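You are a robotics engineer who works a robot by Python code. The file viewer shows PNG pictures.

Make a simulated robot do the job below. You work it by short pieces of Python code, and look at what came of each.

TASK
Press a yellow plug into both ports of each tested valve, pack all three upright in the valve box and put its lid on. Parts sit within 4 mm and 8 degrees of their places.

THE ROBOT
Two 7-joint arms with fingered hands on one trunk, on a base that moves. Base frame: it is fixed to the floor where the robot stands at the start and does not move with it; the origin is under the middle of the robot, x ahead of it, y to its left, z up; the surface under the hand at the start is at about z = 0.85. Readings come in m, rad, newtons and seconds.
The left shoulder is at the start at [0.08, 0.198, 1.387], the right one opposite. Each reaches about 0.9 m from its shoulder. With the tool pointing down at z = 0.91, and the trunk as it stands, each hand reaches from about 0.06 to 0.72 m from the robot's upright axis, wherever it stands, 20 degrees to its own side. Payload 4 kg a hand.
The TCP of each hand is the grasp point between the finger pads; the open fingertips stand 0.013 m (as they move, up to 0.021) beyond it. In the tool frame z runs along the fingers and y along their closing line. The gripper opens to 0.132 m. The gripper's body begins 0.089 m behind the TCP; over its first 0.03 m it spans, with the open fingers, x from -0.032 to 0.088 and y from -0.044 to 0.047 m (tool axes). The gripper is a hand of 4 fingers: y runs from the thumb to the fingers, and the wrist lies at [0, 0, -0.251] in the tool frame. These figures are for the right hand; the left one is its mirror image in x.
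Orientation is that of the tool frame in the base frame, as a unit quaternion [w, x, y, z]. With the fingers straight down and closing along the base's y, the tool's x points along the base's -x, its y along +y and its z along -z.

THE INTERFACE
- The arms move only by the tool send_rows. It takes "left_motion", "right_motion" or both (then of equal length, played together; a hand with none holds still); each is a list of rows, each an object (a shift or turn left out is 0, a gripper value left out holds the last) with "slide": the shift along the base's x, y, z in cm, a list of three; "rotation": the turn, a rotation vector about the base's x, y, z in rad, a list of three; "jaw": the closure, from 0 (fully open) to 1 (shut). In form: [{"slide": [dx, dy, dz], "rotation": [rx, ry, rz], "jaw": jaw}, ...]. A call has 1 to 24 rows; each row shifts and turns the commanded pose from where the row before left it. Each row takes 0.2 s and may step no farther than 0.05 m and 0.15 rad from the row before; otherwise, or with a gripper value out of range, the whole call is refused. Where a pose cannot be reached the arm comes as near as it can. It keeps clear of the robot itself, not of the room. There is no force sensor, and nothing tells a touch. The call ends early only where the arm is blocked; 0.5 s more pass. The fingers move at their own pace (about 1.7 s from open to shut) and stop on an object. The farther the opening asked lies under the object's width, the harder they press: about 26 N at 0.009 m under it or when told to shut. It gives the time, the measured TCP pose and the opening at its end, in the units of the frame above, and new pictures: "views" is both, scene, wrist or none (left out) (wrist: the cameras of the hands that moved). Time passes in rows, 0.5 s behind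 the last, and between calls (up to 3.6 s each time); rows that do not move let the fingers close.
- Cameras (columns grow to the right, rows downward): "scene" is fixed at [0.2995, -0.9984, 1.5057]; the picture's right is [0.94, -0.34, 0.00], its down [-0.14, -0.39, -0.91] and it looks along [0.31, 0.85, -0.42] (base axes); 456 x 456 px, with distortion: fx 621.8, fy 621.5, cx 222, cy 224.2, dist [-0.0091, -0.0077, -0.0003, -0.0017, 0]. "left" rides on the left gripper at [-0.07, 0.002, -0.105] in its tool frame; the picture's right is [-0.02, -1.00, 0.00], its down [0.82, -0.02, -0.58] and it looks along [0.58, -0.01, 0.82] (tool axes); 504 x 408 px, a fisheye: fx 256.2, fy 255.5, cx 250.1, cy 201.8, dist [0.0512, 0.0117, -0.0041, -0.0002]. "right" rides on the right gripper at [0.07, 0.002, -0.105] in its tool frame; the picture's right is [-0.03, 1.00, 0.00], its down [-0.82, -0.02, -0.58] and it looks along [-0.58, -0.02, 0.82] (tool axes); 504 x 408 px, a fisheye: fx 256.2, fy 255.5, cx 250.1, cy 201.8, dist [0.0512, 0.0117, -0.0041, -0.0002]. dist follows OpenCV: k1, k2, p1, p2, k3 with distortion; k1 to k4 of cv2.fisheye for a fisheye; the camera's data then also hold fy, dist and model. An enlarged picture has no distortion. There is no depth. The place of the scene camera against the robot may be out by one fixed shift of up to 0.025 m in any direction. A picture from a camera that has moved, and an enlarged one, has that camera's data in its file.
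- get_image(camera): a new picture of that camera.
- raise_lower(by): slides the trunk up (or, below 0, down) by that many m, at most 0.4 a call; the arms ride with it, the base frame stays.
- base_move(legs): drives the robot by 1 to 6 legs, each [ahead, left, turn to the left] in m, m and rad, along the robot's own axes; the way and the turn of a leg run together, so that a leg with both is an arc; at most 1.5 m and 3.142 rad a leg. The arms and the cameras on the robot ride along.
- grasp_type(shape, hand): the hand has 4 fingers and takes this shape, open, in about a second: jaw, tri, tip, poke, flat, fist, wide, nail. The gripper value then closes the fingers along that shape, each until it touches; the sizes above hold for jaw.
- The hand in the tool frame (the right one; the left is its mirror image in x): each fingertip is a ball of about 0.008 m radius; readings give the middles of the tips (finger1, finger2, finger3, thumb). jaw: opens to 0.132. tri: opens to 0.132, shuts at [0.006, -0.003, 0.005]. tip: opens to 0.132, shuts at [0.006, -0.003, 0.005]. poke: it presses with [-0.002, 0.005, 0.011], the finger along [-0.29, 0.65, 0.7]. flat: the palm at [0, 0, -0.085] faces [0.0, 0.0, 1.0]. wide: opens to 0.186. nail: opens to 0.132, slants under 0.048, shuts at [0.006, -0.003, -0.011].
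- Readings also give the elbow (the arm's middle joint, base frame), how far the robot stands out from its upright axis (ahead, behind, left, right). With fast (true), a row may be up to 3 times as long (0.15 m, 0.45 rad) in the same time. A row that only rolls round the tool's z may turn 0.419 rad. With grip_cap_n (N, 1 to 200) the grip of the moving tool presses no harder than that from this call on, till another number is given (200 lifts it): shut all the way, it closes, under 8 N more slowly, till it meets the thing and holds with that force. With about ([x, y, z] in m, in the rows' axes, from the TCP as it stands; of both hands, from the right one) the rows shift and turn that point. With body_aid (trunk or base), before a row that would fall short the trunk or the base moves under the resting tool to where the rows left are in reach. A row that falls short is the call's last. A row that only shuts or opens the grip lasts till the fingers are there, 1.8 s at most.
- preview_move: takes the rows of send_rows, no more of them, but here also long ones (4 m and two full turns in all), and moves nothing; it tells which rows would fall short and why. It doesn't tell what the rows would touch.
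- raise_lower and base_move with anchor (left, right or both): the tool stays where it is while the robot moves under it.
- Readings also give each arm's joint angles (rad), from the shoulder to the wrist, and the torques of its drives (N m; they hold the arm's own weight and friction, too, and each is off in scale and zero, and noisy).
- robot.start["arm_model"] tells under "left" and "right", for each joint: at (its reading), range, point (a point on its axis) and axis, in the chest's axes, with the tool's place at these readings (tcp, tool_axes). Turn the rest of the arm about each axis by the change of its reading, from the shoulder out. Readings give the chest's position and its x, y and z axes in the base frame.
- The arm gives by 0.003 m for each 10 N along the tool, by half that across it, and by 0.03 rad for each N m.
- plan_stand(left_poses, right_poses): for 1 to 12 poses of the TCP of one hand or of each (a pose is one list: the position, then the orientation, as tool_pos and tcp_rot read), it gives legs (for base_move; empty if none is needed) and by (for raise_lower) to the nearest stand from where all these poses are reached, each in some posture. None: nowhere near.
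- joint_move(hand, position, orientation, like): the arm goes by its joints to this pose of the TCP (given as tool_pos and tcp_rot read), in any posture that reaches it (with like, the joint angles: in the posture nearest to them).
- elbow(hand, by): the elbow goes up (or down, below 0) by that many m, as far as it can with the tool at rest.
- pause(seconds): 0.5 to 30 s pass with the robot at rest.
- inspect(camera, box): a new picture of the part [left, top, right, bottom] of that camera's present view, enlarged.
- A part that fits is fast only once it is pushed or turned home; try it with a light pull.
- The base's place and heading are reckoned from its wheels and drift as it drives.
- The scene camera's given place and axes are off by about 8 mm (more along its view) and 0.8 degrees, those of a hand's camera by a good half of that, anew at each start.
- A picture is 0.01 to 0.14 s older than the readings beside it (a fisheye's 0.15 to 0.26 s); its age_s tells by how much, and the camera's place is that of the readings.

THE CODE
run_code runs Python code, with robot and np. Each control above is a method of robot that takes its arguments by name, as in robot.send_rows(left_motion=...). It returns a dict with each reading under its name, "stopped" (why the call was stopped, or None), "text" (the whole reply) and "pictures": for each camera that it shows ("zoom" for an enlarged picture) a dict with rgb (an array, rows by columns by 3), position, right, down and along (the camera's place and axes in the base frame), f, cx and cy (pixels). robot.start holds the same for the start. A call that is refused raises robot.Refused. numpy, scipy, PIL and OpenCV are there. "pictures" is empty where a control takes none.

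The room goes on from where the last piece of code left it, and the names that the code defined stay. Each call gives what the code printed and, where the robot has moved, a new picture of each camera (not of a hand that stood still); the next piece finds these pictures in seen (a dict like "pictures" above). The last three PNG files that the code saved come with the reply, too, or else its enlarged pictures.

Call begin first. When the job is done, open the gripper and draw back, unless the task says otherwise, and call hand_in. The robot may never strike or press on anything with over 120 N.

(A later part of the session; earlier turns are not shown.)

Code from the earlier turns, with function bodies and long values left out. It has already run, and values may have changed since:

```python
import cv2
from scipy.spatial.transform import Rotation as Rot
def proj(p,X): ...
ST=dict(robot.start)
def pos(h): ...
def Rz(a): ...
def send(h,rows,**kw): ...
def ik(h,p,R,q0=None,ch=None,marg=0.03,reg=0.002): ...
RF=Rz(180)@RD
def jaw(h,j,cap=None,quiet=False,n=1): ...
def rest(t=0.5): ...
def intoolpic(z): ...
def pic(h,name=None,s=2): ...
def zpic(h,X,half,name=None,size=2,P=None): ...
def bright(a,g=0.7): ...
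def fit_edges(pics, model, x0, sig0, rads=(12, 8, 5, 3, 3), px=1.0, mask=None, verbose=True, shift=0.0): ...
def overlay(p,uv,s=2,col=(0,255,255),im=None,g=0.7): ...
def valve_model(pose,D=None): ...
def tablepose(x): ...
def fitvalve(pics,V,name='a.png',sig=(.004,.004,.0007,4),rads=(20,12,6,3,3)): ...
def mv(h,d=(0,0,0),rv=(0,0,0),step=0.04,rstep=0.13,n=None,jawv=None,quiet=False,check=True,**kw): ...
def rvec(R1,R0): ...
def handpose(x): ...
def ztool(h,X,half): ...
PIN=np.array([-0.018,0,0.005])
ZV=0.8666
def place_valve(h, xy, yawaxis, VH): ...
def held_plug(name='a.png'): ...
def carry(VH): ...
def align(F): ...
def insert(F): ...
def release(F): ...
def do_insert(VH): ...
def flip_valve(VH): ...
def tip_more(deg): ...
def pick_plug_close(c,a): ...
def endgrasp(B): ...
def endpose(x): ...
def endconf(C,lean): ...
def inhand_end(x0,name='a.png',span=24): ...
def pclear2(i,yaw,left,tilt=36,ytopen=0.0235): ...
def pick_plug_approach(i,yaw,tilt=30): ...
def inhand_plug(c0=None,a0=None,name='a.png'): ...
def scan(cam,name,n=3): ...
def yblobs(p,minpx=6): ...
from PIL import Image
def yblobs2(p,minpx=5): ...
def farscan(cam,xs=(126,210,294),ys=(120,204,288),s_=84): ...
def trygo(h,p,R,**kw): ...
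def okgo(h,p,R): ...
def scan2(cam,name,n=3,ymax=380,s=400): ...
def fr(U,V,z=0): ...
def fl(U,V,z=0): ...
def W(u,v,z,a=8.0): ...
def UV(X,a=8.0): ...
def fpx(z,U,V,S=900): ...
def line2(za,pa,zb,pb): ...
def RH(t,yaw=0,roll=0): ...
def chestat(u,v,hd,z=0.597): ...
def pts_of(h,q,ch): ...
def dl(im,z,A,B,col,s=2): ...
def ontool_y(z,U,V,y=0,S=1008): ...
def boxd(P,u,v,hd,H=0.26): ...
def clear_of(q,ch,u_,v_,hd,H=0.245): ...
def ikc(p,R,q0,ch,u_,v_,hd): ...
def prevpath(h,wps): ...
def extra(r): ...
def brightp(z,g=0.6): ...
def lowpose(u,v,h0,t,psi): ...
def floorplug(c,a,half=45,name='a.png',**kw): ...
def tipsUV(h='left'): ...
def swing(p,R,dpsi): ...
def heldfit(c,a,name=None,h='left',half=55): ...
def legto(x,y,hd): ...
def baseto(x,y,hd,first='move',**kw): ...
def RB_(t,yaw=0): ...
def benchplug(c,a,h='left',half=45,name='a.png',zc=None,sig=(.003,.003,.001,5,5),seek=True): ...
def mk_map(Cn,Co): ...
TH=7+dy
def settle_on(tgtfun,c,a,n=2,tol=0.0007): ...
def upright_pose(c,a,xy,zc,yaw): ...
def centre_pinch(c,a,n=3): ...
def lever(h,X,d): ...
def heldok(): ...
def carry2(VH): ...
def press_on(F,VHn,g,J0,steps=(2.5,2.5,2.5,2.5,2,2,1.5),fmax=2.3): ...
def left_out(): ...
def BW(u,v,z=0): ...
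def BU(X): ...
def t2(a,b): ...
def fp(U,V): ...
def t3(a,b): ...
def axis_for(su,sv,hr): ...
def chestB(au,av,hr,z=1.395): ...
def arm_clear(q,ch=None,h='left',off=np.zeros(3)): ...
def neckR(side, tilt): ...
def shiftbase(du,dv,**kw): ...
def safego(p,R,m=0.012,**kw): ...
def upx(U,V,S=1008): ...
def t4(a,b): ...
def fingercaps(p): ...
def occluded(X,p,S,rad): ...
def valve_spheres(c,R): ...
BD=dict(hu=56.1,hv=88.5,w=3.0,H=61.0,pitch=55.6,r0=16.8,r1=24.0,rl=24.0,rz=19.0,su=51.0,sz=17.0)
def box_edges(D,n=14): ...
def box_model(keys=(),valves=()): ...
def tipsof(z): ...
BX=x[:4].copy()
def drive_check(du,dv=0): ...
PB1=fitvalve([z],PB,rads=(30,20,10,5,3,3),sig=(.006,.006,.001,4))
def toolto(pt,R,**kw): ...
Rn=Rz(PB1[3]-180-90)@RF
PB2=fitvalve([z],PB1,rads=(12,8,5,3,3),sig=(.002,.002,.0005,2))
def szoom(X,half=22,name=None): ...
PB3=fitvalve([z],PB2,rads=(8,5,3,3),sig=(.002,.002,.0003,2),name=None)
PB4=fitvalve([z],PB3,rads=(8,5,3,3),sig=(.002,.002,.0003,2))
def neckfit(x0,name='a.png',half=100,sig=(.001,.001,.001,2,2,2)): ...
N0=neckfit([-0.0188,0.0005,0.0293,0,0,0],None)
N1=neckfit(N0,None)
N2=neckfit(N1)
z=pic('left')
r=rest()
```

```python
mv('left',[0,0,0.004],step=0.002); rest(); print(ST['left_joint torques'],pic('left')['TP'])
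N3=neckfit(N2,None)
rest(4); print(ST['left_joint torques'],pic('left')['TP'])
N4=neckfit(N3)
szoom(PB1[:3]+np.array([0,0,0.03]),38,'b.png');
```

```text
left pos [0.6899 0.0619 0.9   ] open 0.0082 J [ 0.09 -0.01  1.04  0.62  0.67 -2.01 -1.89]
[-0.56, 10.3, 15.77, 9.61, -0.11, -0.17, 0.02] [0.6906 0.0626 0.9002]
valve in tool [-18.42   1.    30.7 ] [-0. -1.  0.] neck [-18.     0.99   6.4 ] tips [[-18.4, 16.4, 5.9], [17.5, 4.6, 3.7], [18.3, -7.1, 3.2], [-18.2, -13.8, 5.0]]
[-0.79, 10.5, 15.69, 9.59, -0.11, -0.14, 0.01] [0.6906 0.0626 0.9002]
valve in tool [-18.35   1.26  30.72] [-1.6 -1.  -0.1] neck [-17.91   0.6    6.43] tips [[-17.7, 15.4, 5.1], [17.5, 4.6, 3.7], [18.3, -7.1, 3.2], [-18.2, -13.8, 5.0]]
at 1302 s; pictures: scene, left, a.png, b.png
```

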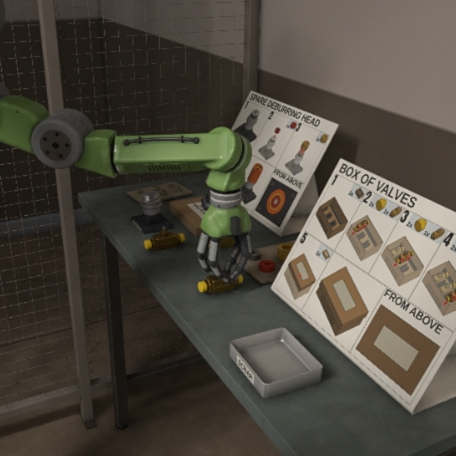

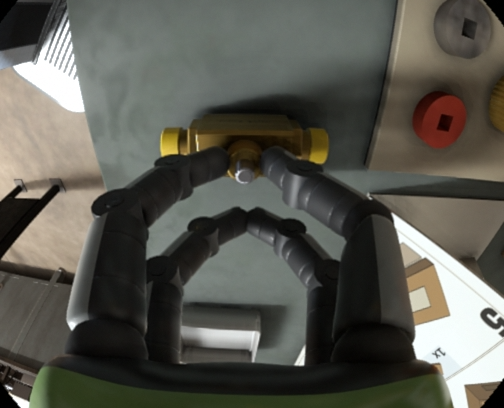

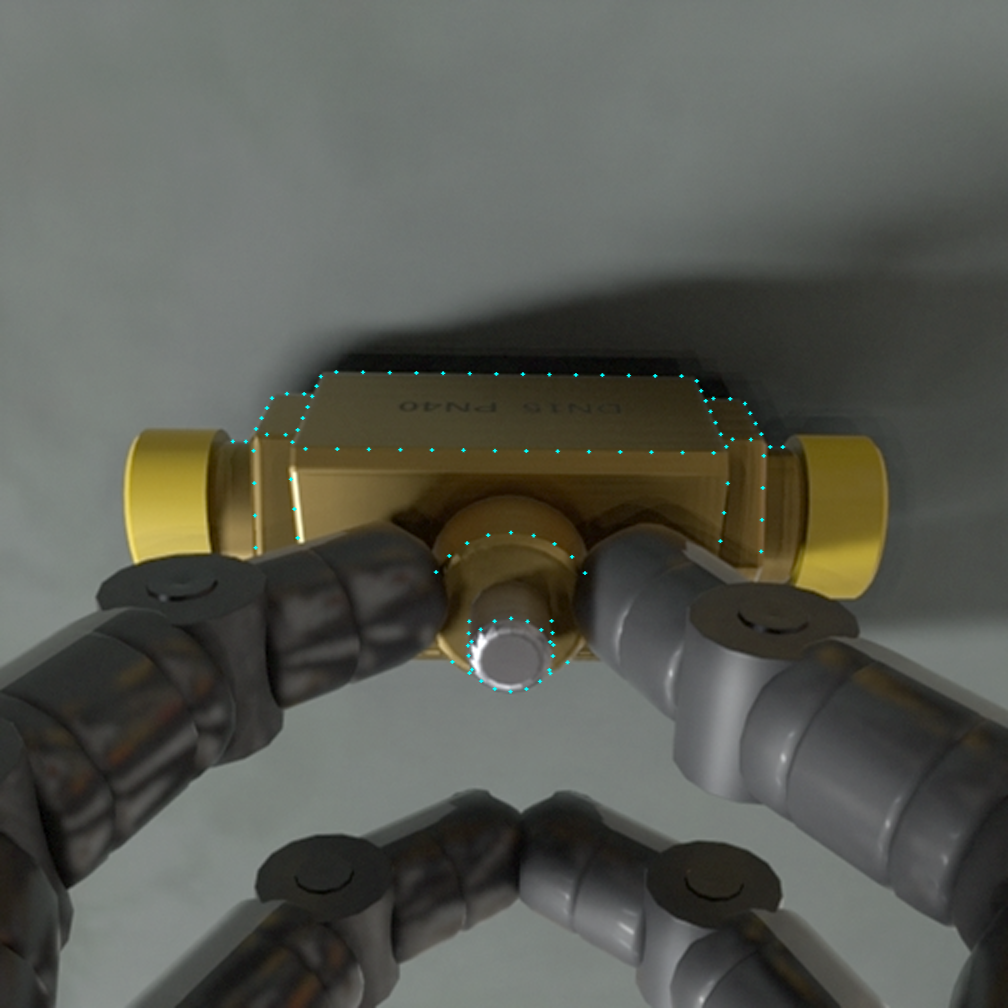

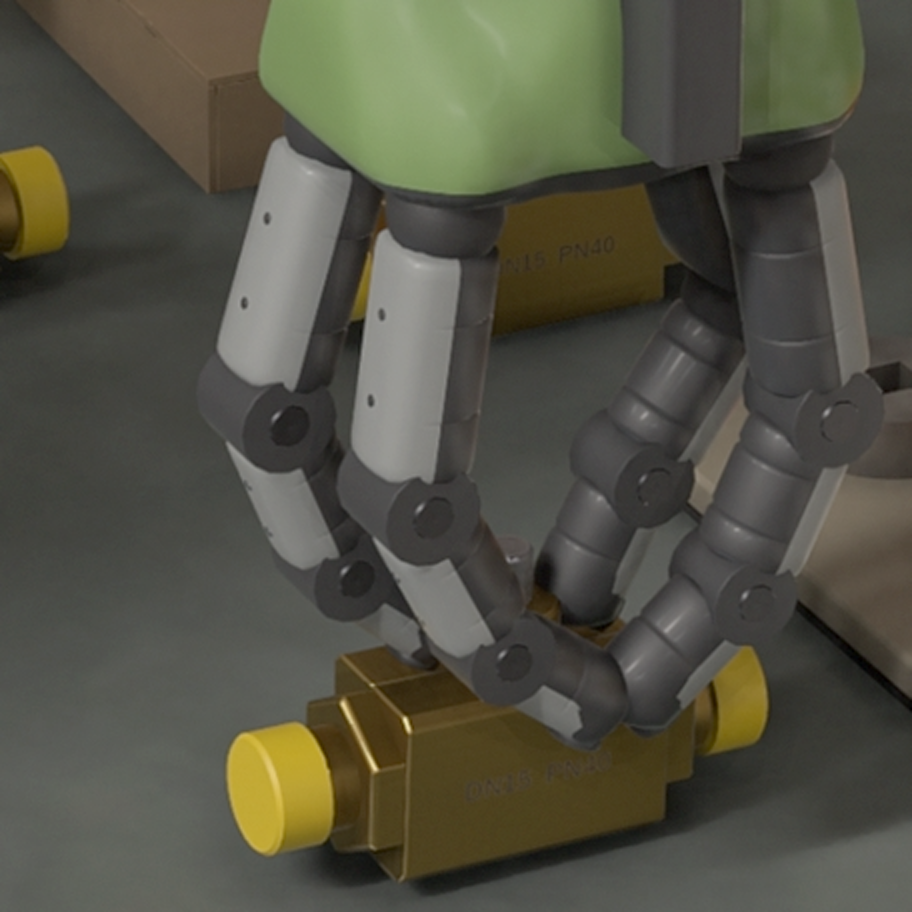

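```python
mv('left',[0,0,-0.0065],step=0.002); rest(); print(ST['left_joint torques'],pic('left')['TP'])
N5=neckfit(N4,None)
for j in (0.9,0.86,0.82):
    r=send('left',[{'jaw':j,'slide':[0,0,0.001]}]); print(j,ST['t'],ST['left_opening'],ST['left_fingertips'])
    rest(); print('   ',ST['t'],ST['left_opening'],ST['left_fingertips'])
N6=neckfit(N5)
```

```text
left pos [0.6902 0.063  0.8956] open 0.0088 J [ 0.09 -0.01  1.03  0.62  0.66 -1.99 -1.9 ]
[-0.24, 8.97, 13.75, 7.83, -0.14, -0.3, 0.05] [0.691  0.0632 0.8955]
valve in tool [-17.93   0.42  29.98] [-0.3 -0.3  0.3] neck [-17.8    0.29   5.68] tips [[-18.2, 16.0, 4.5], [17.8, 5.9, 4.1], [18.3, -7.1, 3.2], [-18.1, -14.9, 5.4]]
0.9 1304.7 0.0122 [[-0.0178, 0.016, 0.0056], [0.0192, 0.0054, 0.005], [0.0187, -0.0089, 0.0043], [-0.0181, -0.0165, 0.0056]]
    1305.2 0.0122 [[-0.0178, 0.016, 0.0056], [0.0192, 0.0054, 0.005], [0.0187, -0.0089, 0.0043], [-0.0181, -0.0165, 0.0056]]
0.86 1306.0 0.0188 [[-0.0181, 0.019, 0.0045], [0.0178, 0.0161, 0.005], [0.0186, -0.0161, 0.0046], [-0.0181, -0.0165, 0.0056]]
    1306.5 0.0184 [[-0.0184, 0.018, 0.0061], [0.0185, 0.0167, 0.0048], [0.0186, -0.0161, 0.0046], [-0.0181, -0.0165, 0.0056]]
0.82 1307.1 0.0219 [[-0.0194, 0.0186, 0.0055], [0.0191, 0.0192, 0.0059], [0.0183, -0.0187, 0.0062], [-0.0176, -0.0209, 0.0045]]
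    1307.7 0.0226 [[-0.0194, 0.0186, 0.0055], [0.018, 0.0189, 0.0043], [0.0185, -0.0205, 0.0056], [-0.0176, -0.0209, 0.0045]]
valve in tool [-17.69   0.24  30.11] [-0.3 -0.3  0.3] neck [-17.57   0.13   5.81] tips [[-19.4, 18.6, 5.5], [18.0, 18.9, 4.3], [18.5, -20.5, 5.6], [-17.6, -20.9, 4.5]]
at 1308 s; pictures: scene, left, a.png
```

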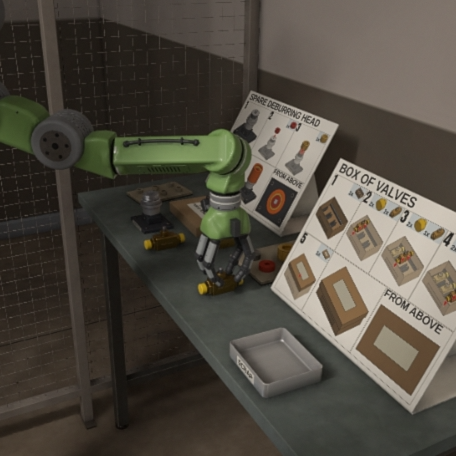

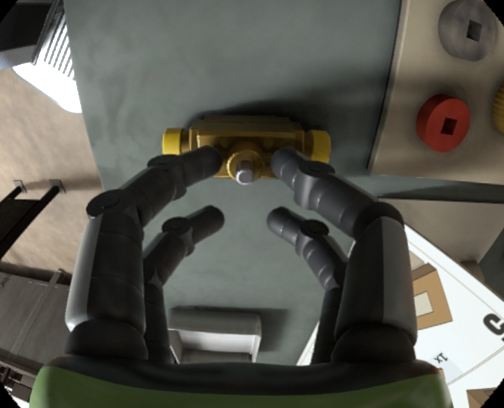

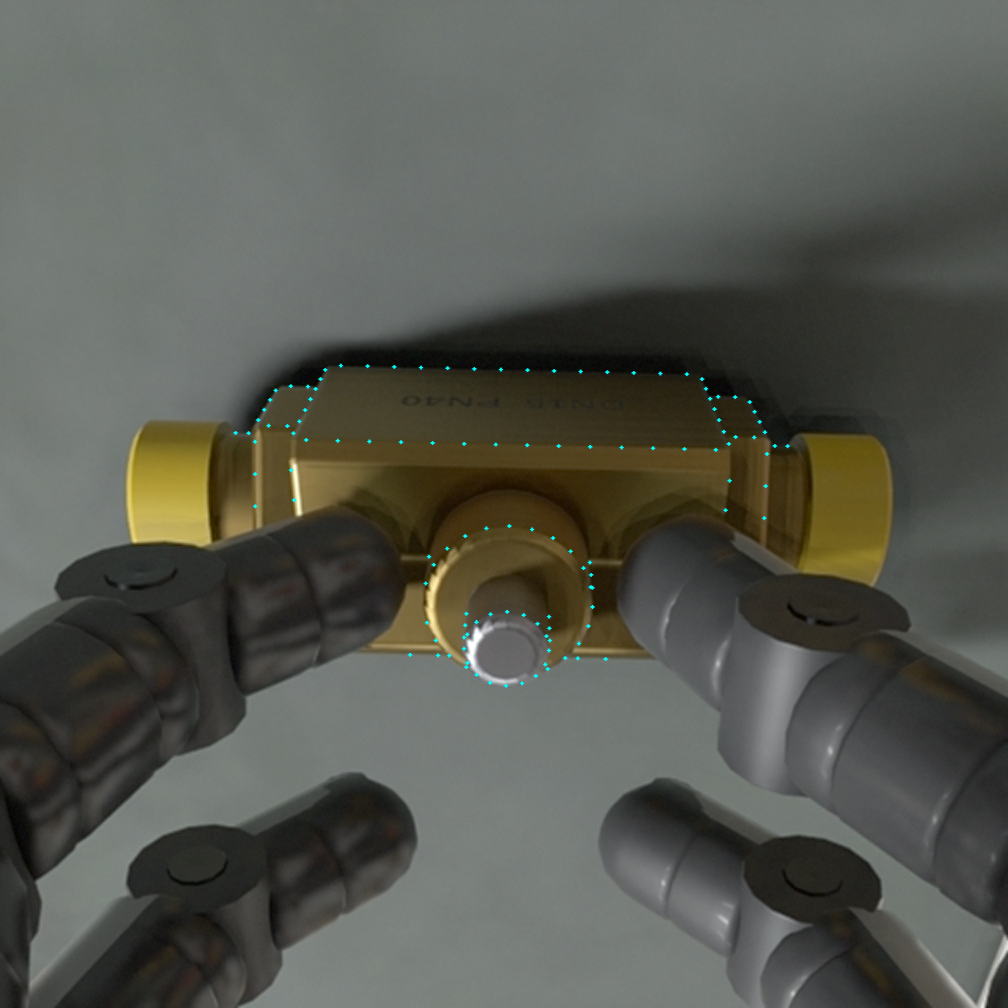

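```python
mv('left',[0,0,0.055],step=0.015,quiet=True); jaw('left',0.62,cap=200,quiet=True)
GH=0.0075   # tips above the port axis
def sideR(V):
    y=(V[3]-TH+90)%180-90+TH; return Rz(y)@RF
Rs=sideR(PB3); safego(np.array(PB3[:3])+[0,0,0.075],Rs,step=0.03,rstep=0.14); rest()
z=zpic('left',PB3[:3],80); PB5=fitvalve([z],PB3,rads=(15,8,4,3))
```

```text
left pos [0.6869 0.0801 0.9427] open 0.0491 J [ 0.12 -0.12  1.37  0.38  0.66 -2.   -0.35] perr [-0.4 -0.6  0.8] rerr [-0.22 -0.13  0.42]
  clear [0.46  0.373 0.21  0.126 0.237]
n 142 med px 0.55 shifts [0. 0.]
valve [  0.6869   0.0798   0.8658 190.0596] d [-0.3311 -0.8846 -1.1052]
at 1313 s; pictures: scene, left, a.png
```

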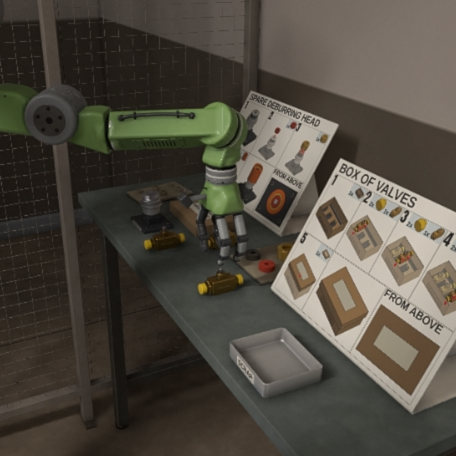

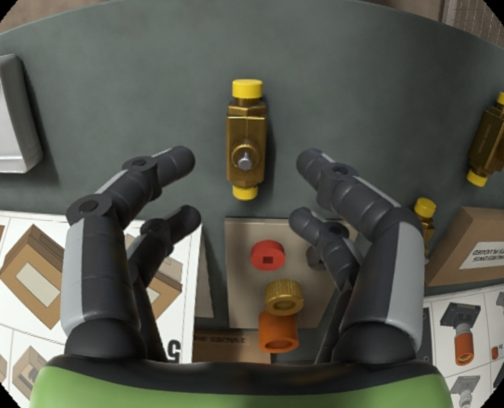

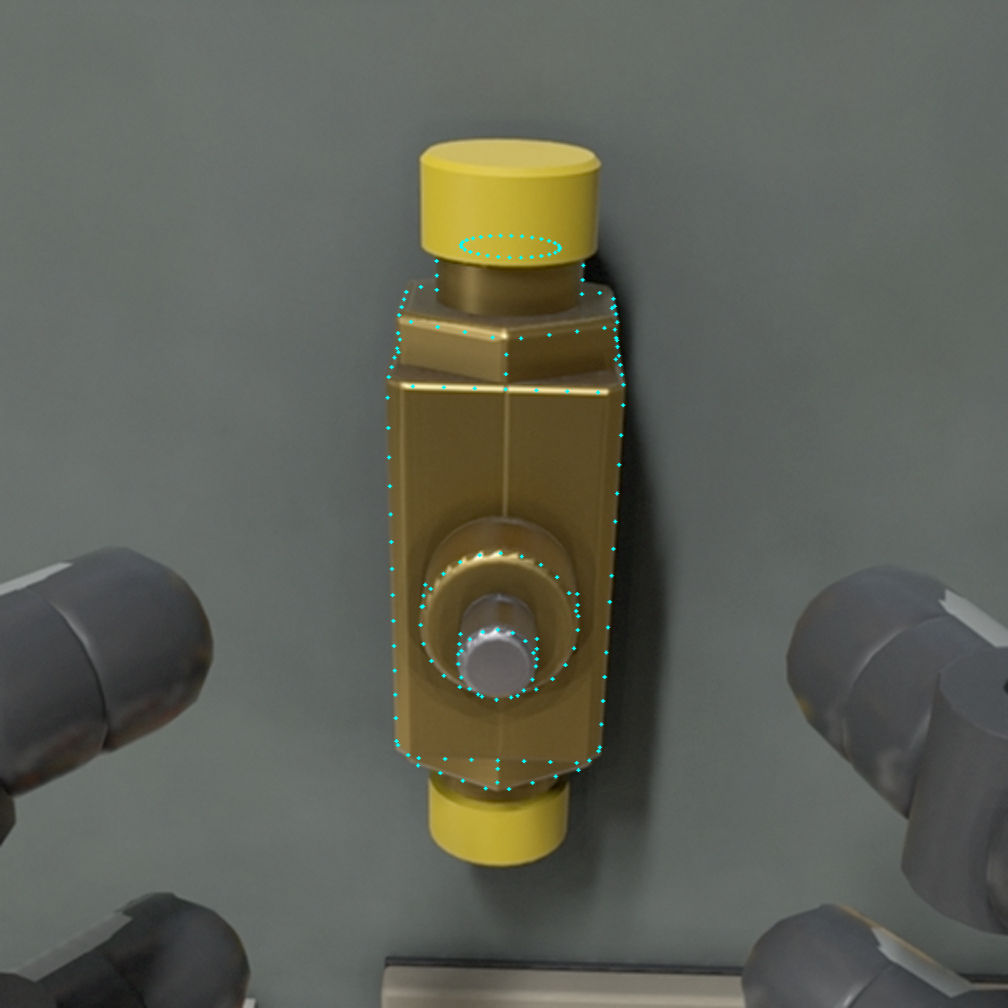

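```python
def sidefit(x0=None,name='a.png',half=100,sig=(.002,.001,.002,2,2,1.5)):
    x0=np.array([0,0,0.005+GH,0,0,0]) if x0 is None else np.array(x0)
    z=ztool('left',x0[:3]+[-0.008,0,-0.008],half); p=intoolpic(z)
    m0=valve_model(handpose); p['tips']=[np.array(t) for t in ST['left_fingertips']]; p['TP']=np.zeros(3); p['TR']=np.eye(3); FC=fingercaps(p)
    def m(x,p,w):
        X,T,vis=m0(x,p,w)
        if w:
            c,R=handpose(x); L=(X-c)@R; vis=vis&~occluded(X,p,FC,0.0095)&(abs(L[:,0])<0.036)
        return X,T,vis
    x,sd=fit_edges([p],m,x0,sig,rads=(12,8,5,3,3),verbose=False)
    print('valve in tool',np.round(x[:3]*1000,2),np.round(x[3:],1),'sd',np.round(sd[:3]*1000,2),np.round(sd[3:],1),'open',ST['left_opening'])
    if name: X,_,vis=m(x,p,True); Image.fromarray(overlay(p,proj(p,X[vis]))).save(name)
    return x
def sidegrip(V,gh=GH):
    Rs=sideR(V); toolto(np.r_[V[:2],ZV+gh+0.005],Rs,step=0.015)
    print('TP',pic('left')['TP']-np.r_[V[:2],ZV+gh+0.005])
    jaw('left',1,cap=12,quiet=True); jaw('left',1,cap=200,n=2)
    mv('left',[0,0,0.012],step=0.004,quiet=True); rest()
    return sidefit([0,0,0.005+gh,0,0,0])
VH=sidegrip(PB5)
rest(3); VH=sidefit(VH)
```

```text
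TP [-0.0001 -0.0014  0.    ]
jaw 1 0.0217 [[-0.0175, 0.019, 0.0043], [0.0176, 0.019, 0.0049], [0.0184, -0.0175, 0.0049], [-0.0178, -0.0179, 0.0051]]
valve in tool [-0.4   0.34 11.1 ] [ 0.6  0.2 -0.1] sd [0.13 0.06 0.16] [0.2 0.2 0.1] open 0.0218
valve in tool [-0.07  0.3  11.38] [ 0.5 -0.4 -0.2] sd [0.14 0.06 0.17] [0.2 0.2 0.1] open 0.0218
at 1324 s; pictures: scene, left, a.png
```

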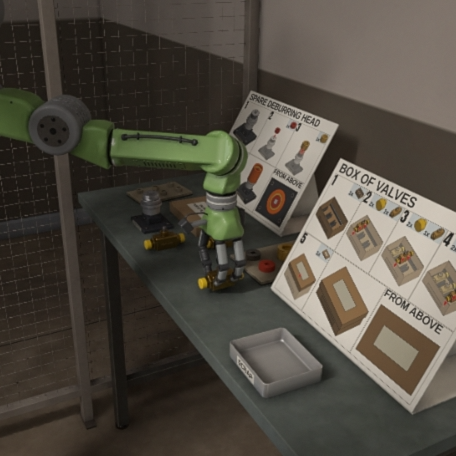

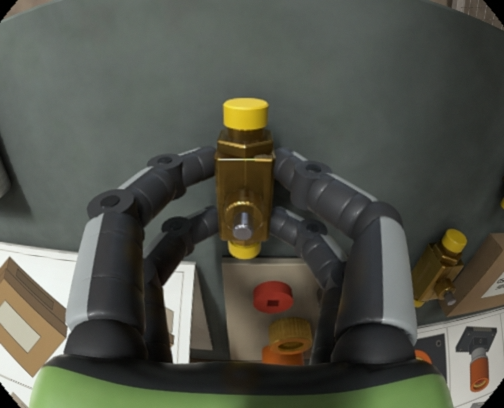

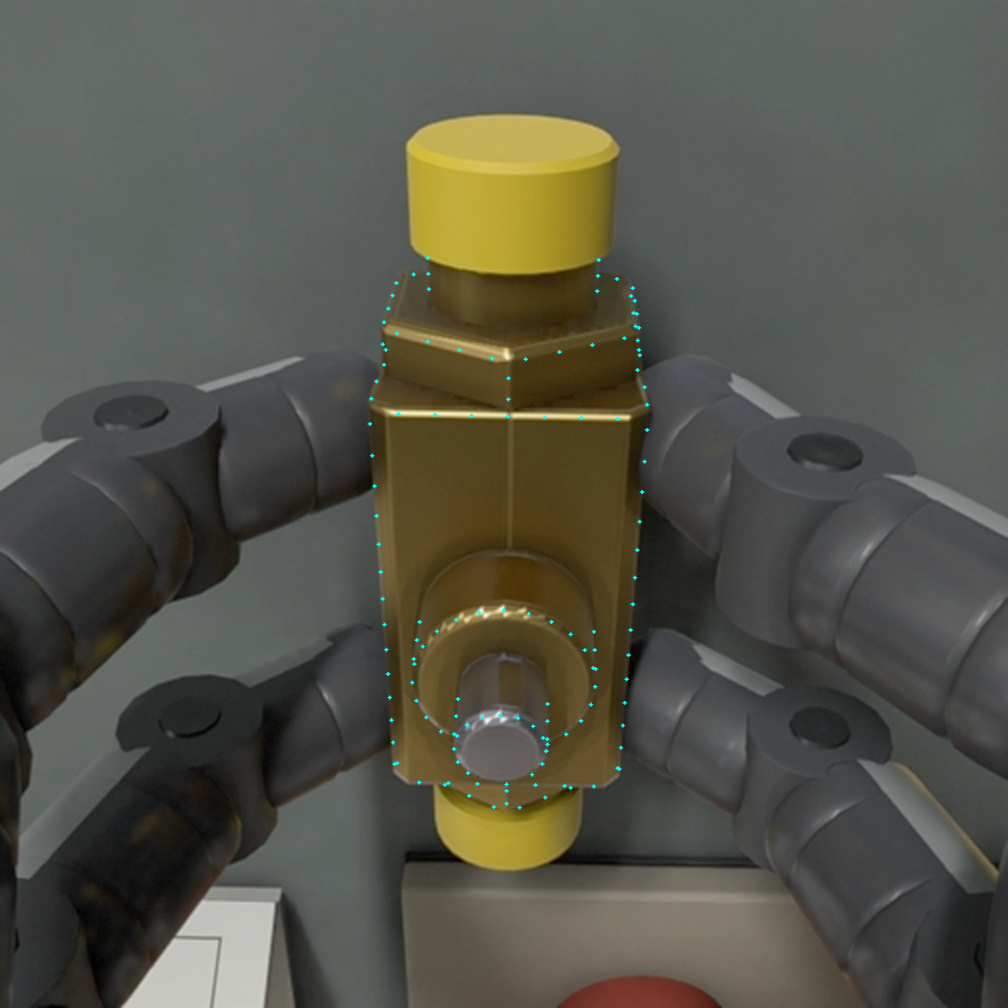

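```python
RT=Rz(TH)@RF
mv('left',[0,0,0.05],step=0.012,quiet=True)
safego(BW(0.70,0.02,0.975),RT,step=0.015,rstep=0.08)
VH=sidefit(VH,None)
assert drive_check(0.37)>0.015
shiftbase(0.37,0); rest()
VH=sidefit(VH,None); print(BU(pos('left')))
def boxfit(BX0,held=None,valves=(),sig=(.008,.008,.0005,1.5),rads=(30,20,12,6,3,3),half=125,name='a.png',X=None):
    z=tipsof(brightp(zpic('left',np.array(BX0[:3])+[0,0,0.04] if X is None else X,half)))
    vs=list(valves)
    if held is not None:
        c,Rv=held; vs.append((z['TP']+z['TR']@c,z['TR']@Rv))
    m=box_model(valves=vs); x,sd=fit_edges([z],m,BX0,sig,rads=rads)
    print('box uv',BU(x[:3]),round(x[3]-TH,2),'d',np.round((x-BX0)[:3]*1000,1),'sd',np.round(sd[:3]*1000,2),round(sd[3],2))
    X,_,vis=m(x,z,True)
    if name: Image.fromarray(overlay(z,proj(z,X[vis]),g=1)).save(name)
    boxfit.z=z
    return x
BX1=boxfit(BX,handpose(VH))
```

```text
left pos [0.6868 0.137  0.9747] open 0.0218 J [ 0.23 -0.21  1.51  0.41  0.72 -2.11 -0.42] perr [-0.1  0.5 -0.3] rerr [ 0.22  0.13 -0.08]
  clear [0.476 0.391 0.231 0.152 0.258]
valve in tool [-0.06  0.29 11.49] [ 0.5 -0.6 -0.3] sd [0.13 0.06 0.16] [0.2 0.2 0.1] open 0.0218
drive clearance 0.049
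base [0.4641, 0.1763] -27.9 [] None
valve in tool [-0.46  0.34 10.9 ] [ 0.3  0.5 -0.1] sd [0.14 0.06 0.16] [0.2 0.2 0.1] open 0.0218
[1.0785 0.0226 0.9762]
n 150 med px 0.23 shifts [0. 0.]
box uv [ 1.0829 -0.0752  0.8505] 1.11 d [-1.7  1.1 -0.5] sd [0.1  0.16 0.2 ] 0.08
at 1331 s; pictures: scene, right, left, a.png
```

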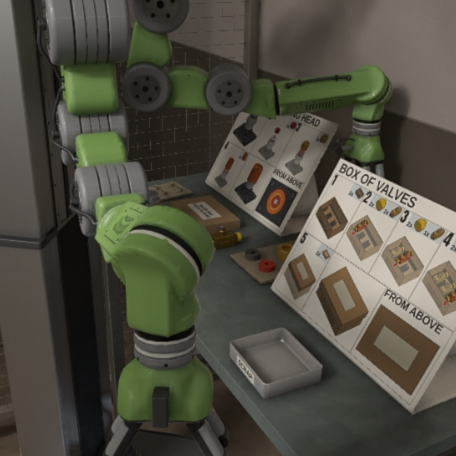

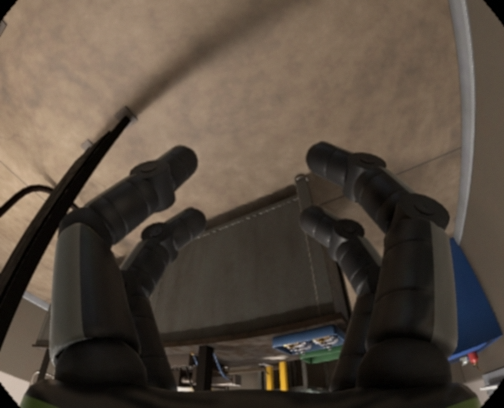

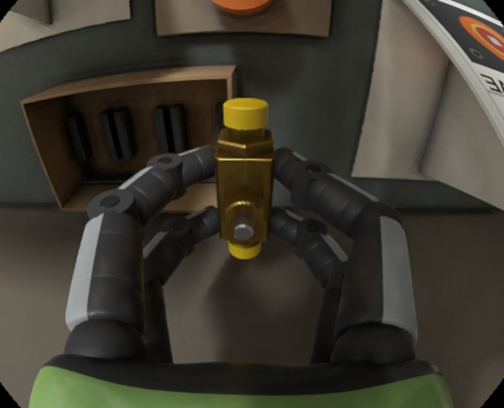

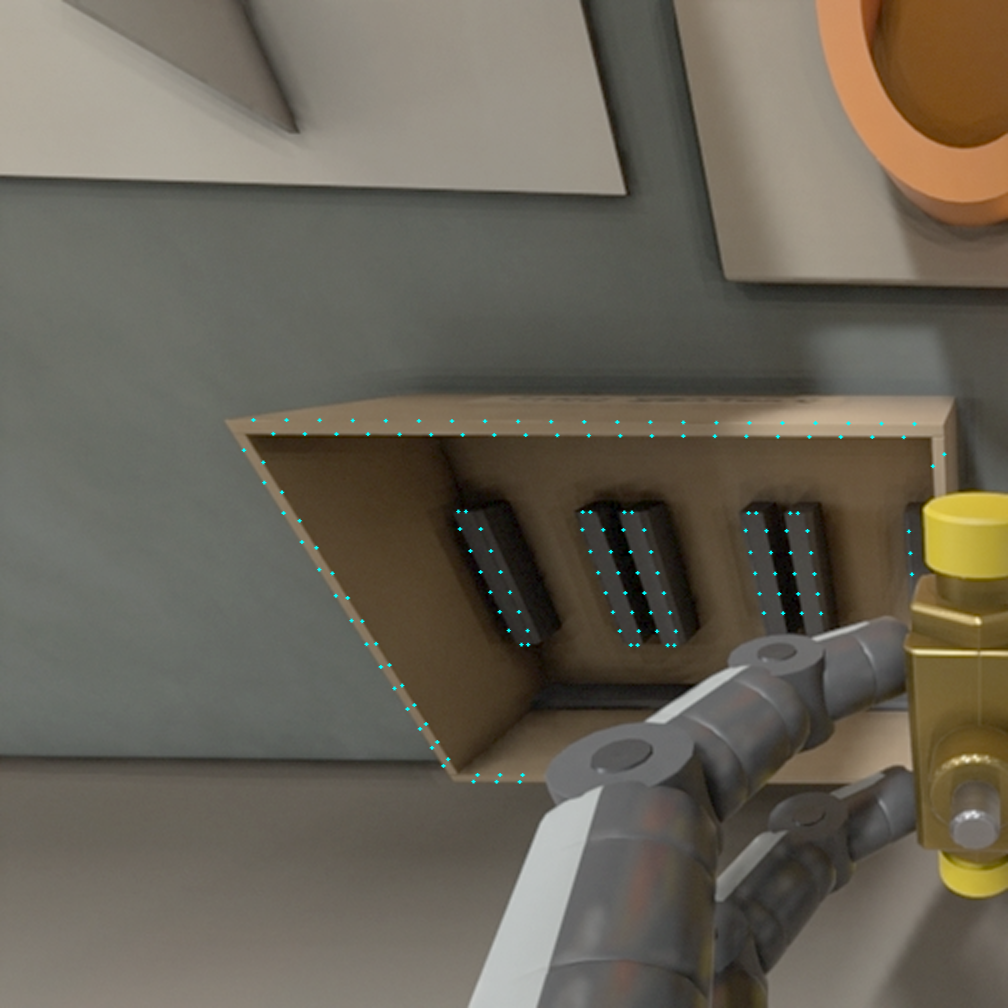

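```python
def boxpt(B,a,b,z): return np.r_[np.array(B[:2])+(Rz(B[3])@[a,b,0])[:2],z]
def heldto(B,a,b,z,VH,step=0.012,safe=True):
    c,Rv=handpose(VH); R=Rz(B[3])@Rv.T; p=boxpt(B,a,b,z)-R@c
    if safe:
        q,e=ik('left',p,R,np.array(ST['left_joint angles'])); cl=arm_clear(q); assert cl.min()>0.01,cl
    rest(); zz=pic('left'); mv('left',p-zz['TP'],rvec(R,zz['TR']),step=step,rstep=0.06,quiet=True); rest()
def rel(B,held,z=None):
    z=z or boxfit.z; c,Rv=held; cw=z['TP']+z['TR']@c; Rb=Rz(B[3]); d=Rb.T@(cw-B[:3]); e=np.degrees(Rot.from_matrix(Rb.T@z['TR']@Rv).as_rotvec())
    print('valve in box',np.round(d*1000,2),'z',round(cw[2],4),'ang',np.round(e,2),'J',np.round(ST['left_joint angles'],2),'tq',ST['left_joint torques'][1:4]); return d,e
heldto(BX1,0,0.0275,0.945,VH)
VH=sidefit(VH,None)
BX2=boxfit(BX1,handpose(VH),sig=(.002,.002,.0005,1),rads=(10,6,3,3),half=160); rel(BX2,handpose(VH)); print(arm_clear(np.array(ST['left_joint angles'])))
```

```text
valve in tool [-0.45  0.3  10.86] [-0.1  0.4  0.1] sd [0.14 0.06 0.16] [0.2 0.2 0.1] open 0.0219
n 116 med px 0.23 shifts [0. 0.]
box uv [ 1.0827 -0.0748  0.8514] 1.12 d [-0.2  0.4  0.9] sd [0.08 0.1  0.16] 0.09
valve in box [ 0.7  27.8  92.18] z 0.9436 ang [-0.49  0.12 -0.39] J [ 0.11  0.01  1.31  0.31  0.68 -2.01 -0.35] tq [11.29, 15.97, 9.56]
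[0.181 0.111 0.044 0.038 0.065]
at 1334 s; pictures: scene, left, a.png
```

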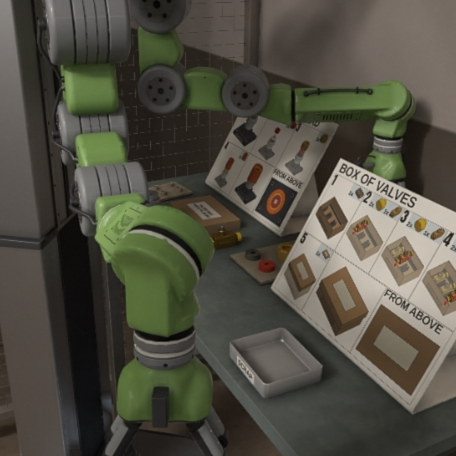

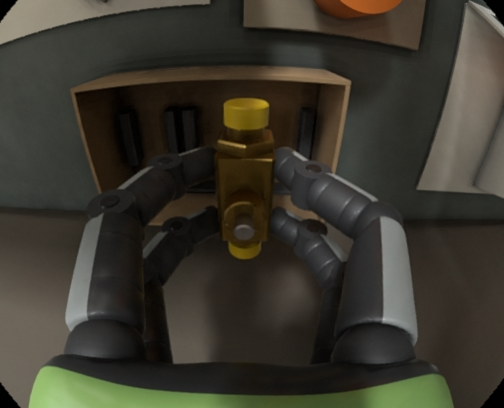

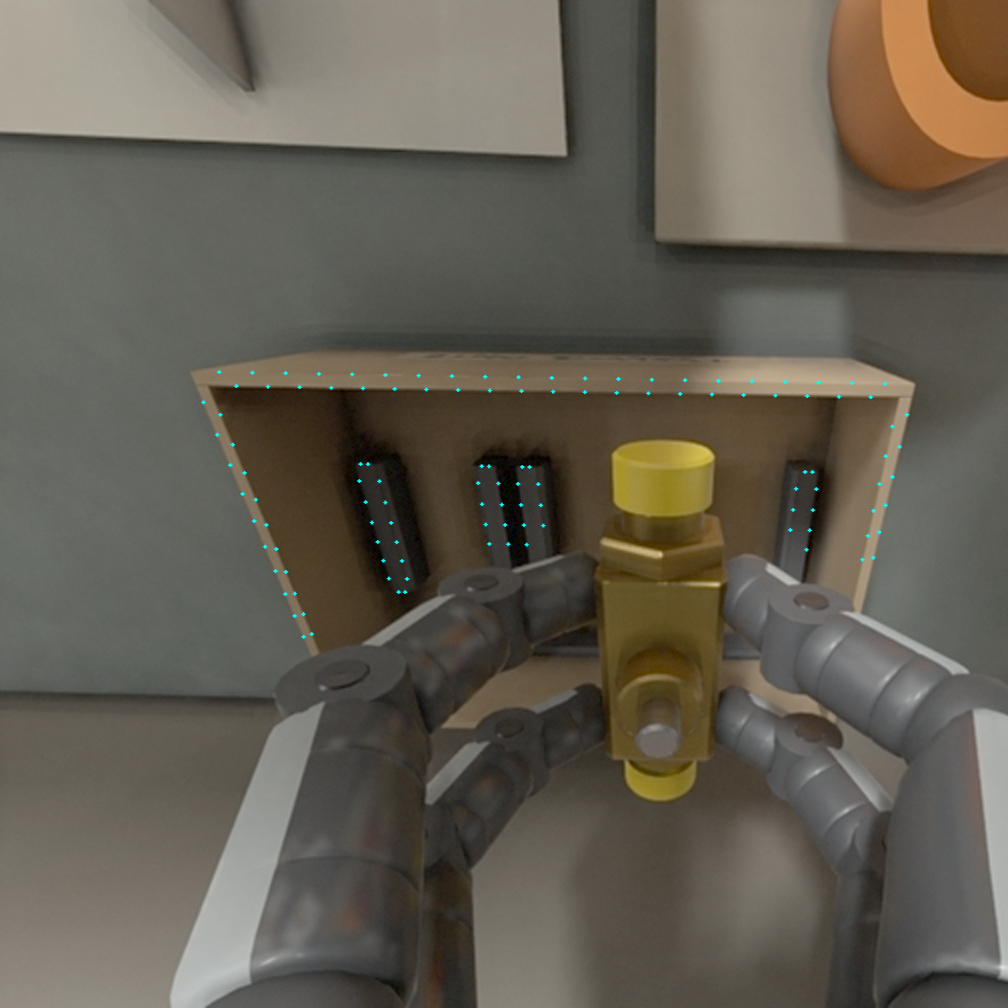

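```python
heldto(BX2,0,0.0275,0.912,VH,step=0.008)
VH=sidefit(VH,None)
BX3=boxfit(BX2,handpose(VH),sig=(.001,.001,.0003,.5),rads=(8,5,3,3),half=170,name=None); rel(BX3,handpose(VH)); print(arm_clear(np.array(ST['left_joint angles'])))
heldto(BX3,0,0.0275,0.890,VH,step=0.006)
VH=sidefit(VH,None)
BX4=boxfit(BX3,handpose(VH),sig=(.001,.001,.0003,.5),rads=(8,5,3,3),half=190); rel(BX4,handpose(VH)); print(arm_clear(np.array(ST['left_joint angles'])))
```

```text
valve in tool [-0.38  0.29 10.95] [-0.2  0.4  0.1] sd [0.14 0.06 0.16] [0.2 0.2 0.1] open 0.0219
n 112 med px 0.3 shifts [0. 0.]
box uv [ 1.082  -0.0745  0.8518] 1.17 d [-0.8  0.2  0.3] sd [0.08 0.1  0.12] 0.08
valve in box [ 0.56 26.47 60.43] z 0.9122 ang [ 0.07 -0.06  0.14] J [ 0.1   0.03  1.22  0.32  0.62 -1.92 -0.38] tq [11.25, 15.75, 9.48]
[0.173 0.102 0.045 0.039 0.077]
valve in tool [-0.14  0.18 11.17] [0.  0.6 0.1] sd [0.14 0.06 0.16] [0.2 0.2 0.1] open 0.0219
n 120 med px 0.28 shifts [0. 0.]
box uv [ 1.0823 -0.0745  0.8514] 1.12 d [ 0.3  0.1 -0.4] sd [0.11 0.16 0.14] 0.11
valve in box [-0.01 28.11 37.89] z 0.8893 ang [ 0.3  -0.22  0.12] J [ 0.1   0.04  1.16  0.32  0.59 -1.86 -0.41] tq [11.31, 15.83, 9.48]
[0.169 0.099 0.045 0.039 0.087]
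at 1338 s; pictures: scene, left, a.png
```

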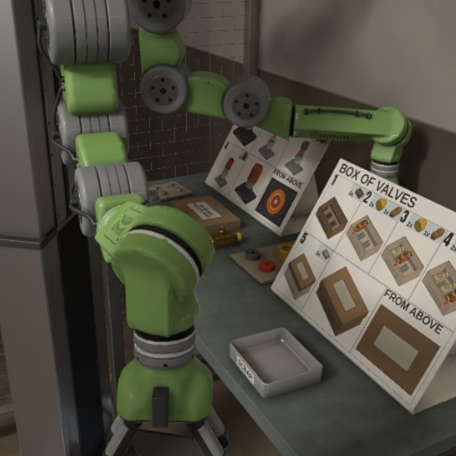

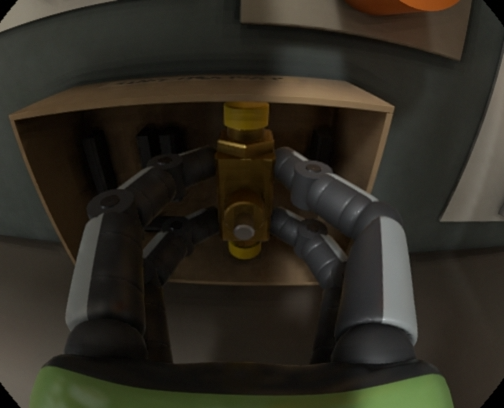

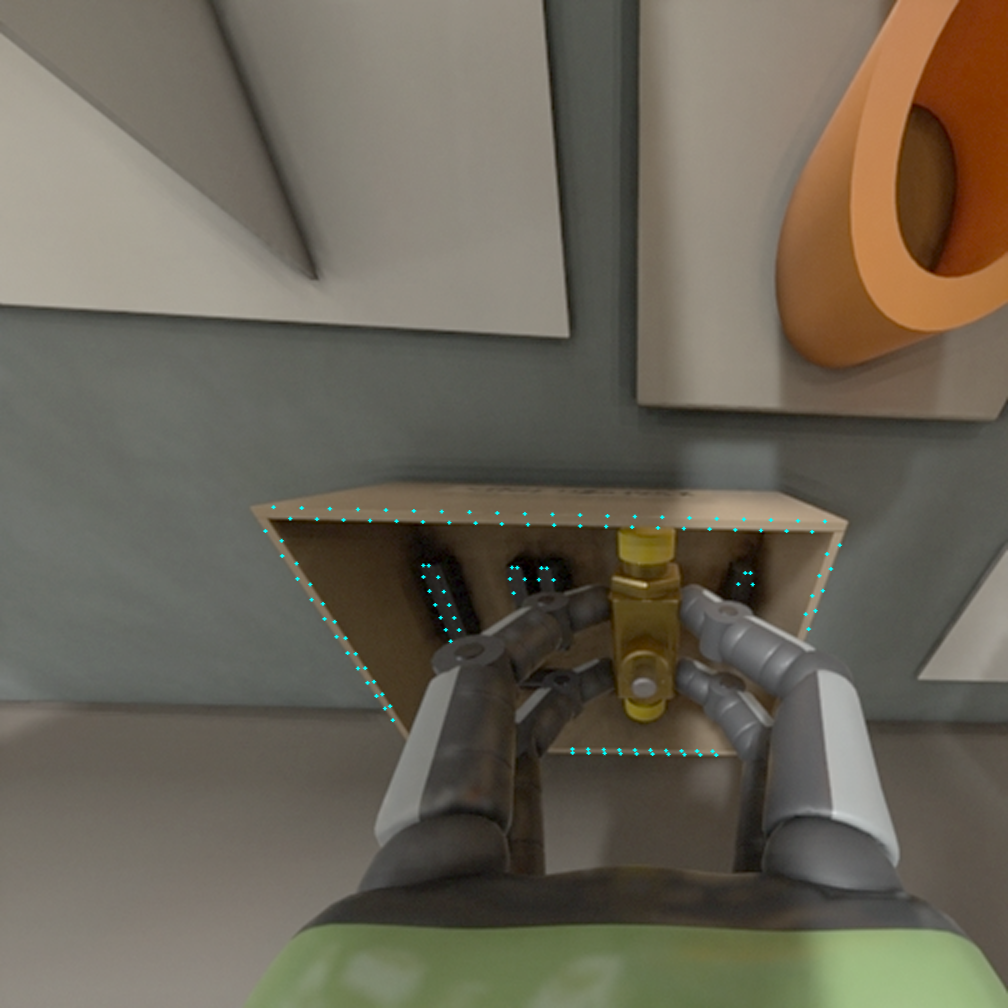

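```python
def down(d,n=None):
    mv('left',[0,0,-d],step=0.002,quiet=True); rest(); z=pic('left'); print('TP z',round(z['TP'][2],4),'tq',ST['left_joint torques'][1:4])
down(0.003); down(0.002); down(0.001)
VH=sidefit(VH,None)
BX4=boxfit(BX4,handpose(VH),sig=(.001,.001,.0003,.5),rads=(8,5,3,3),half=190,name=None); rel(BX4,handpose(VH));
```

```text
TP z 0.8973 tq [10.79, 16.12, 9.52]
TP z 0.8972 tq [9.83, 14.64, 8.43]
TP z 0.8971 tq [8.87, 13.54, 7.53]
valve in tool [-0.11  0.16 10.95] [-0.2  0.7  0.1] sd [0.14 0.06 0.16] [0.2 0.2 0.1] open 0.0222
n 114 med px 0.27 shifts [0. 0.]
box uv [ 1.0823 -0.0752  0.8517] 1.1 d [ 0.2 -0.7  0.4] sd [0.11 0.16 0.14] 0.11
valve in box [-0.73 27.88 34.4 ] z 0.8861 ang [ 0.05 -0.4   0.23] J [ 0.1   0.05  1.15  0.32  0.58 -1.84 -0.42] tq [8.87, 13.54, 7.53]
at 1341 s; pictures: scene, left, 2509_zoom.png, 2511_zoom.png
```

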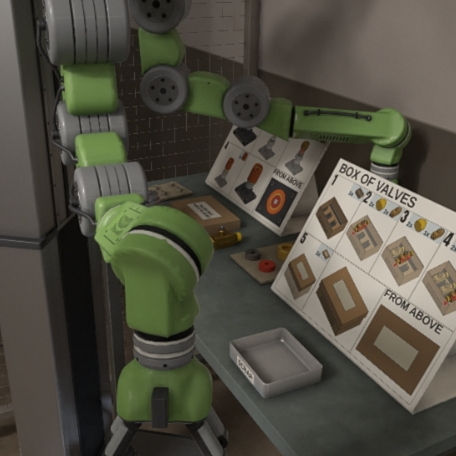

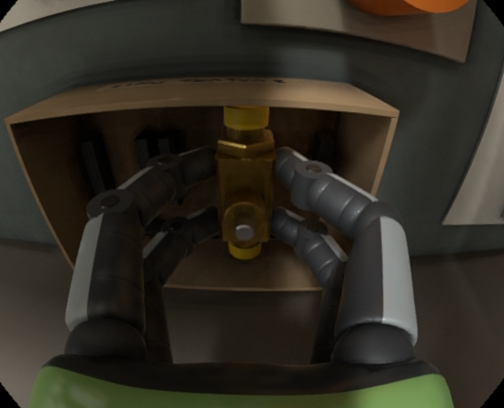

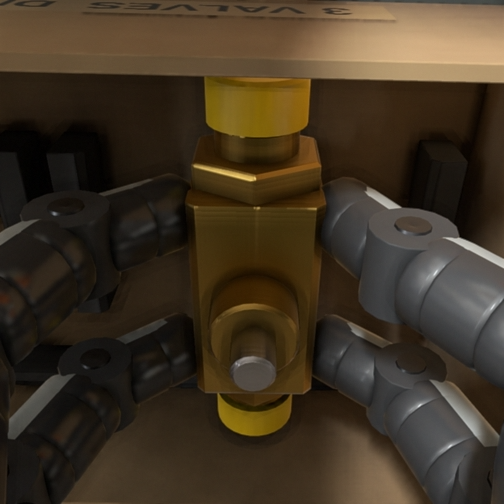

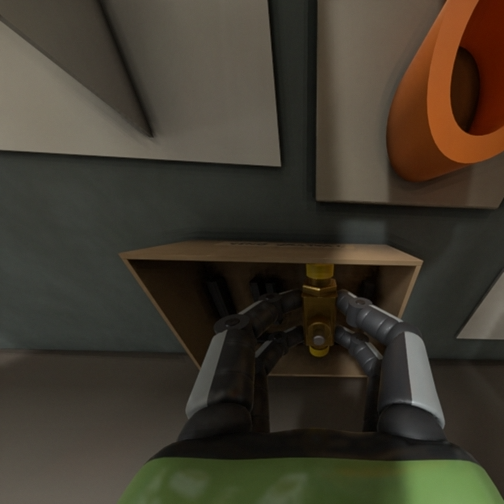

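```python
mv('left',[0,0,0.0007],quiet=True)
jaw('left',0.80); jaw('left',0.755,n=2); rest()
V_=sidefit(VH,None)
mv('left',[0,0,0.02],step=0.005,quiet=True); mv('left',[0,0,0.04],step=0.012,quiet=True); rest()
def valvefit_in(V0,B,name='a.png',half=90,sig=(.0015,.0015,.0007,2),rads=(12,8,5,3,3),z=None,others=()):
    z=z or tipsof(brightp(zpic('left',np.array(V0[:3])+[0,0,0.01],half),0.55)); m0=valve_model(tablepose); FC=fingercaps(z)
    def m(x,p,w):
        X,T,vis=m0(x,p,w)
        if w:
            c,R=tablepose(x); L=(X-c)@R; vis=vis&~occluded(X,p,FC,0.0105)&(abs(L[:,0])<0.036)
            Rb=Rz(B[3]); Xb=(X-B[:3])@Rb*1000; cam=Rb.T@(p['position']-B[:3])*1000; s_=(BD['H']-Xb[:,2])/(cam[2]-Xb[:,2]); Y=Xb+(cam-Xb)*s_[:,None]
            vis&=((abs(Y[:,0])<BD['hu']-BD['w']-1)&(abs(Y[:,1])<BD['hv']-BD['w']-1))|(s_<0)
            for o in others: vis&=~occluded(X,p,valve_spheres(o[:3],Rz(o[3])),0.011)
        return X,T,vis
    x,sd=fit_edges([z],m,V0,sig,rads=rads,verbose=False)
    print('valve in box',np.round(Rz(B[3]).T@(x[:3]-B[:3])*1000,2),'yaw',round(x[3]-B[3],2),'sd',np.round(sd[:3]*1000,2),'neck in tool',np.round(z['TR'].T@(x[:3]+[0,0,0.0243]-z['TP'])*1000,2))
    if name: X,_,vis=m(x,z,True); Image.fromarray(overlay(z,proj(z,X[vis]),g=1)).save(name)
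    valvefit_in.z=z
    return x
V1=np.r_[boxpt(BX4,-0.0005,0.028,BX4[2]+0.0343),BX4[3]]
V1=valvefit_in(V1,BX4)
```

```text
jaw 0.8 0.0253 [[-0.0179, 0.0208, 0.0049], [0.0183, 0.0211, 0.0047], [0.0176, -0.0214, 0.0051], [-0.0188, -0.0212, 0.0054]]
jaw 0.755 0.0319 [[-0.0176, 0.0234, 0.0049], [0.0177, 0.0241, 0.0049], [0.0177, -0.0234, 0.0053], [-0.0183, -0.0243, 0.0054]]
valve in tool [-0.06  0.29 10.37] [-0.1  0.7  0.1] sd [0.13 0.06 0.16] [0.2 0.2 0.1] open 0.0313
valve in box [-1.13 28.05 34.  ] yaw 0.38 sd [0.12 0.04 0.27] neck in tool [ 0.63  0.62 45.05]
at 1347 s; pictures: scene, left, a.png
```

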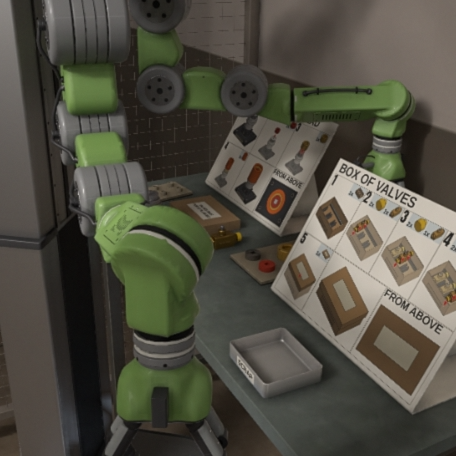

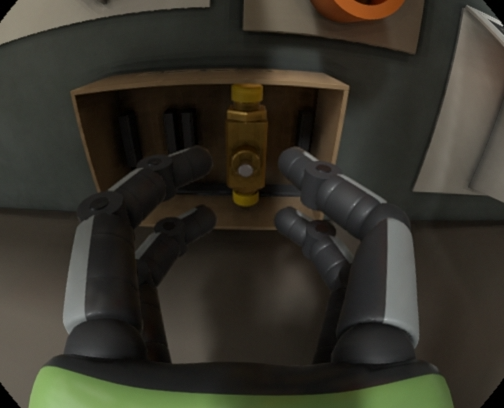

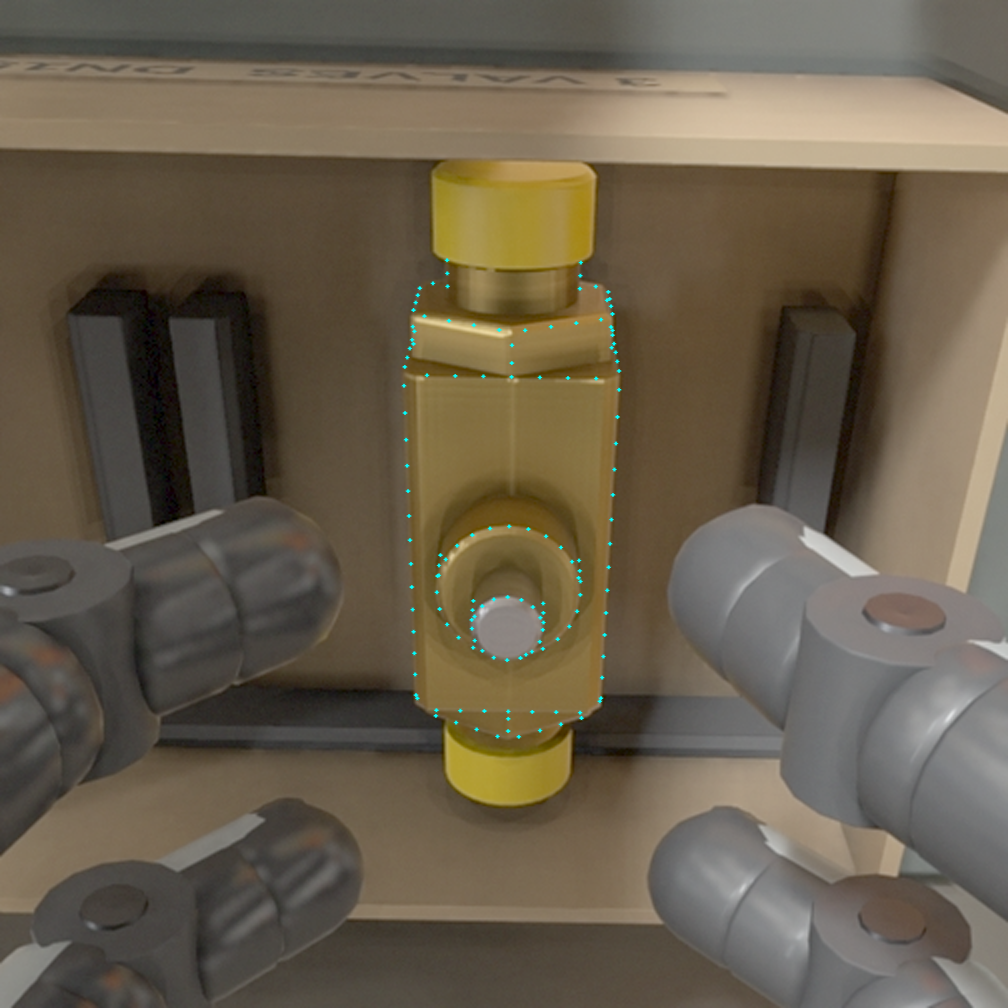

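```python
jaw('left',0.81,n=3)
Rn=Rz(V1[3]-90)@RF
safego(V1[:3]+[0,0,0.060]-Rn@PIN,Rn,step=0.02,rstep=0.12); rest()
BX5=boxfit(BX4,valves=[(V1[:3],Rz(V1[3]))],sig=(.002,.002,.0005,1),rads=(12,8,5,3,3),half=160,name='b.png')
V2=valvefit_in(V1,BX5)
```

```text
jaw 0.81 0.0236 [[-0.0176, 0.0199, 0.0058], [0.0171, 0.0198, 0.0052], [0.0182, -0.0205, 0.0051], [-0.0183, -0.02, 0.0057]]
left pos [1.0777 0.118  0.9513] open 0.0236 J [ 0.08  0.07  1.12  0.51  0.72 -2.1  -1.83] perr [0.9 2.  0.6] rerr [-0.09  0.07 -0.37]
  clear [0.163 0.092 0.045 0.039 0.072]
n 132 med px 0.24 shifts [0. 0.]
box uv [ 1.0831 -0.0733  0.8512] 1.3 d [ 0.5  2.  -0.5] sd [0.13 0.07 0.14] 0.11
valve in box [-1.06 27.73 34.78] yaw 0.34 sd [0.04 0.08 0.25] neck in tool [-18.63   0.35  40.87]
at 1351 s; pictures: scene, left, b.png, a.png
```

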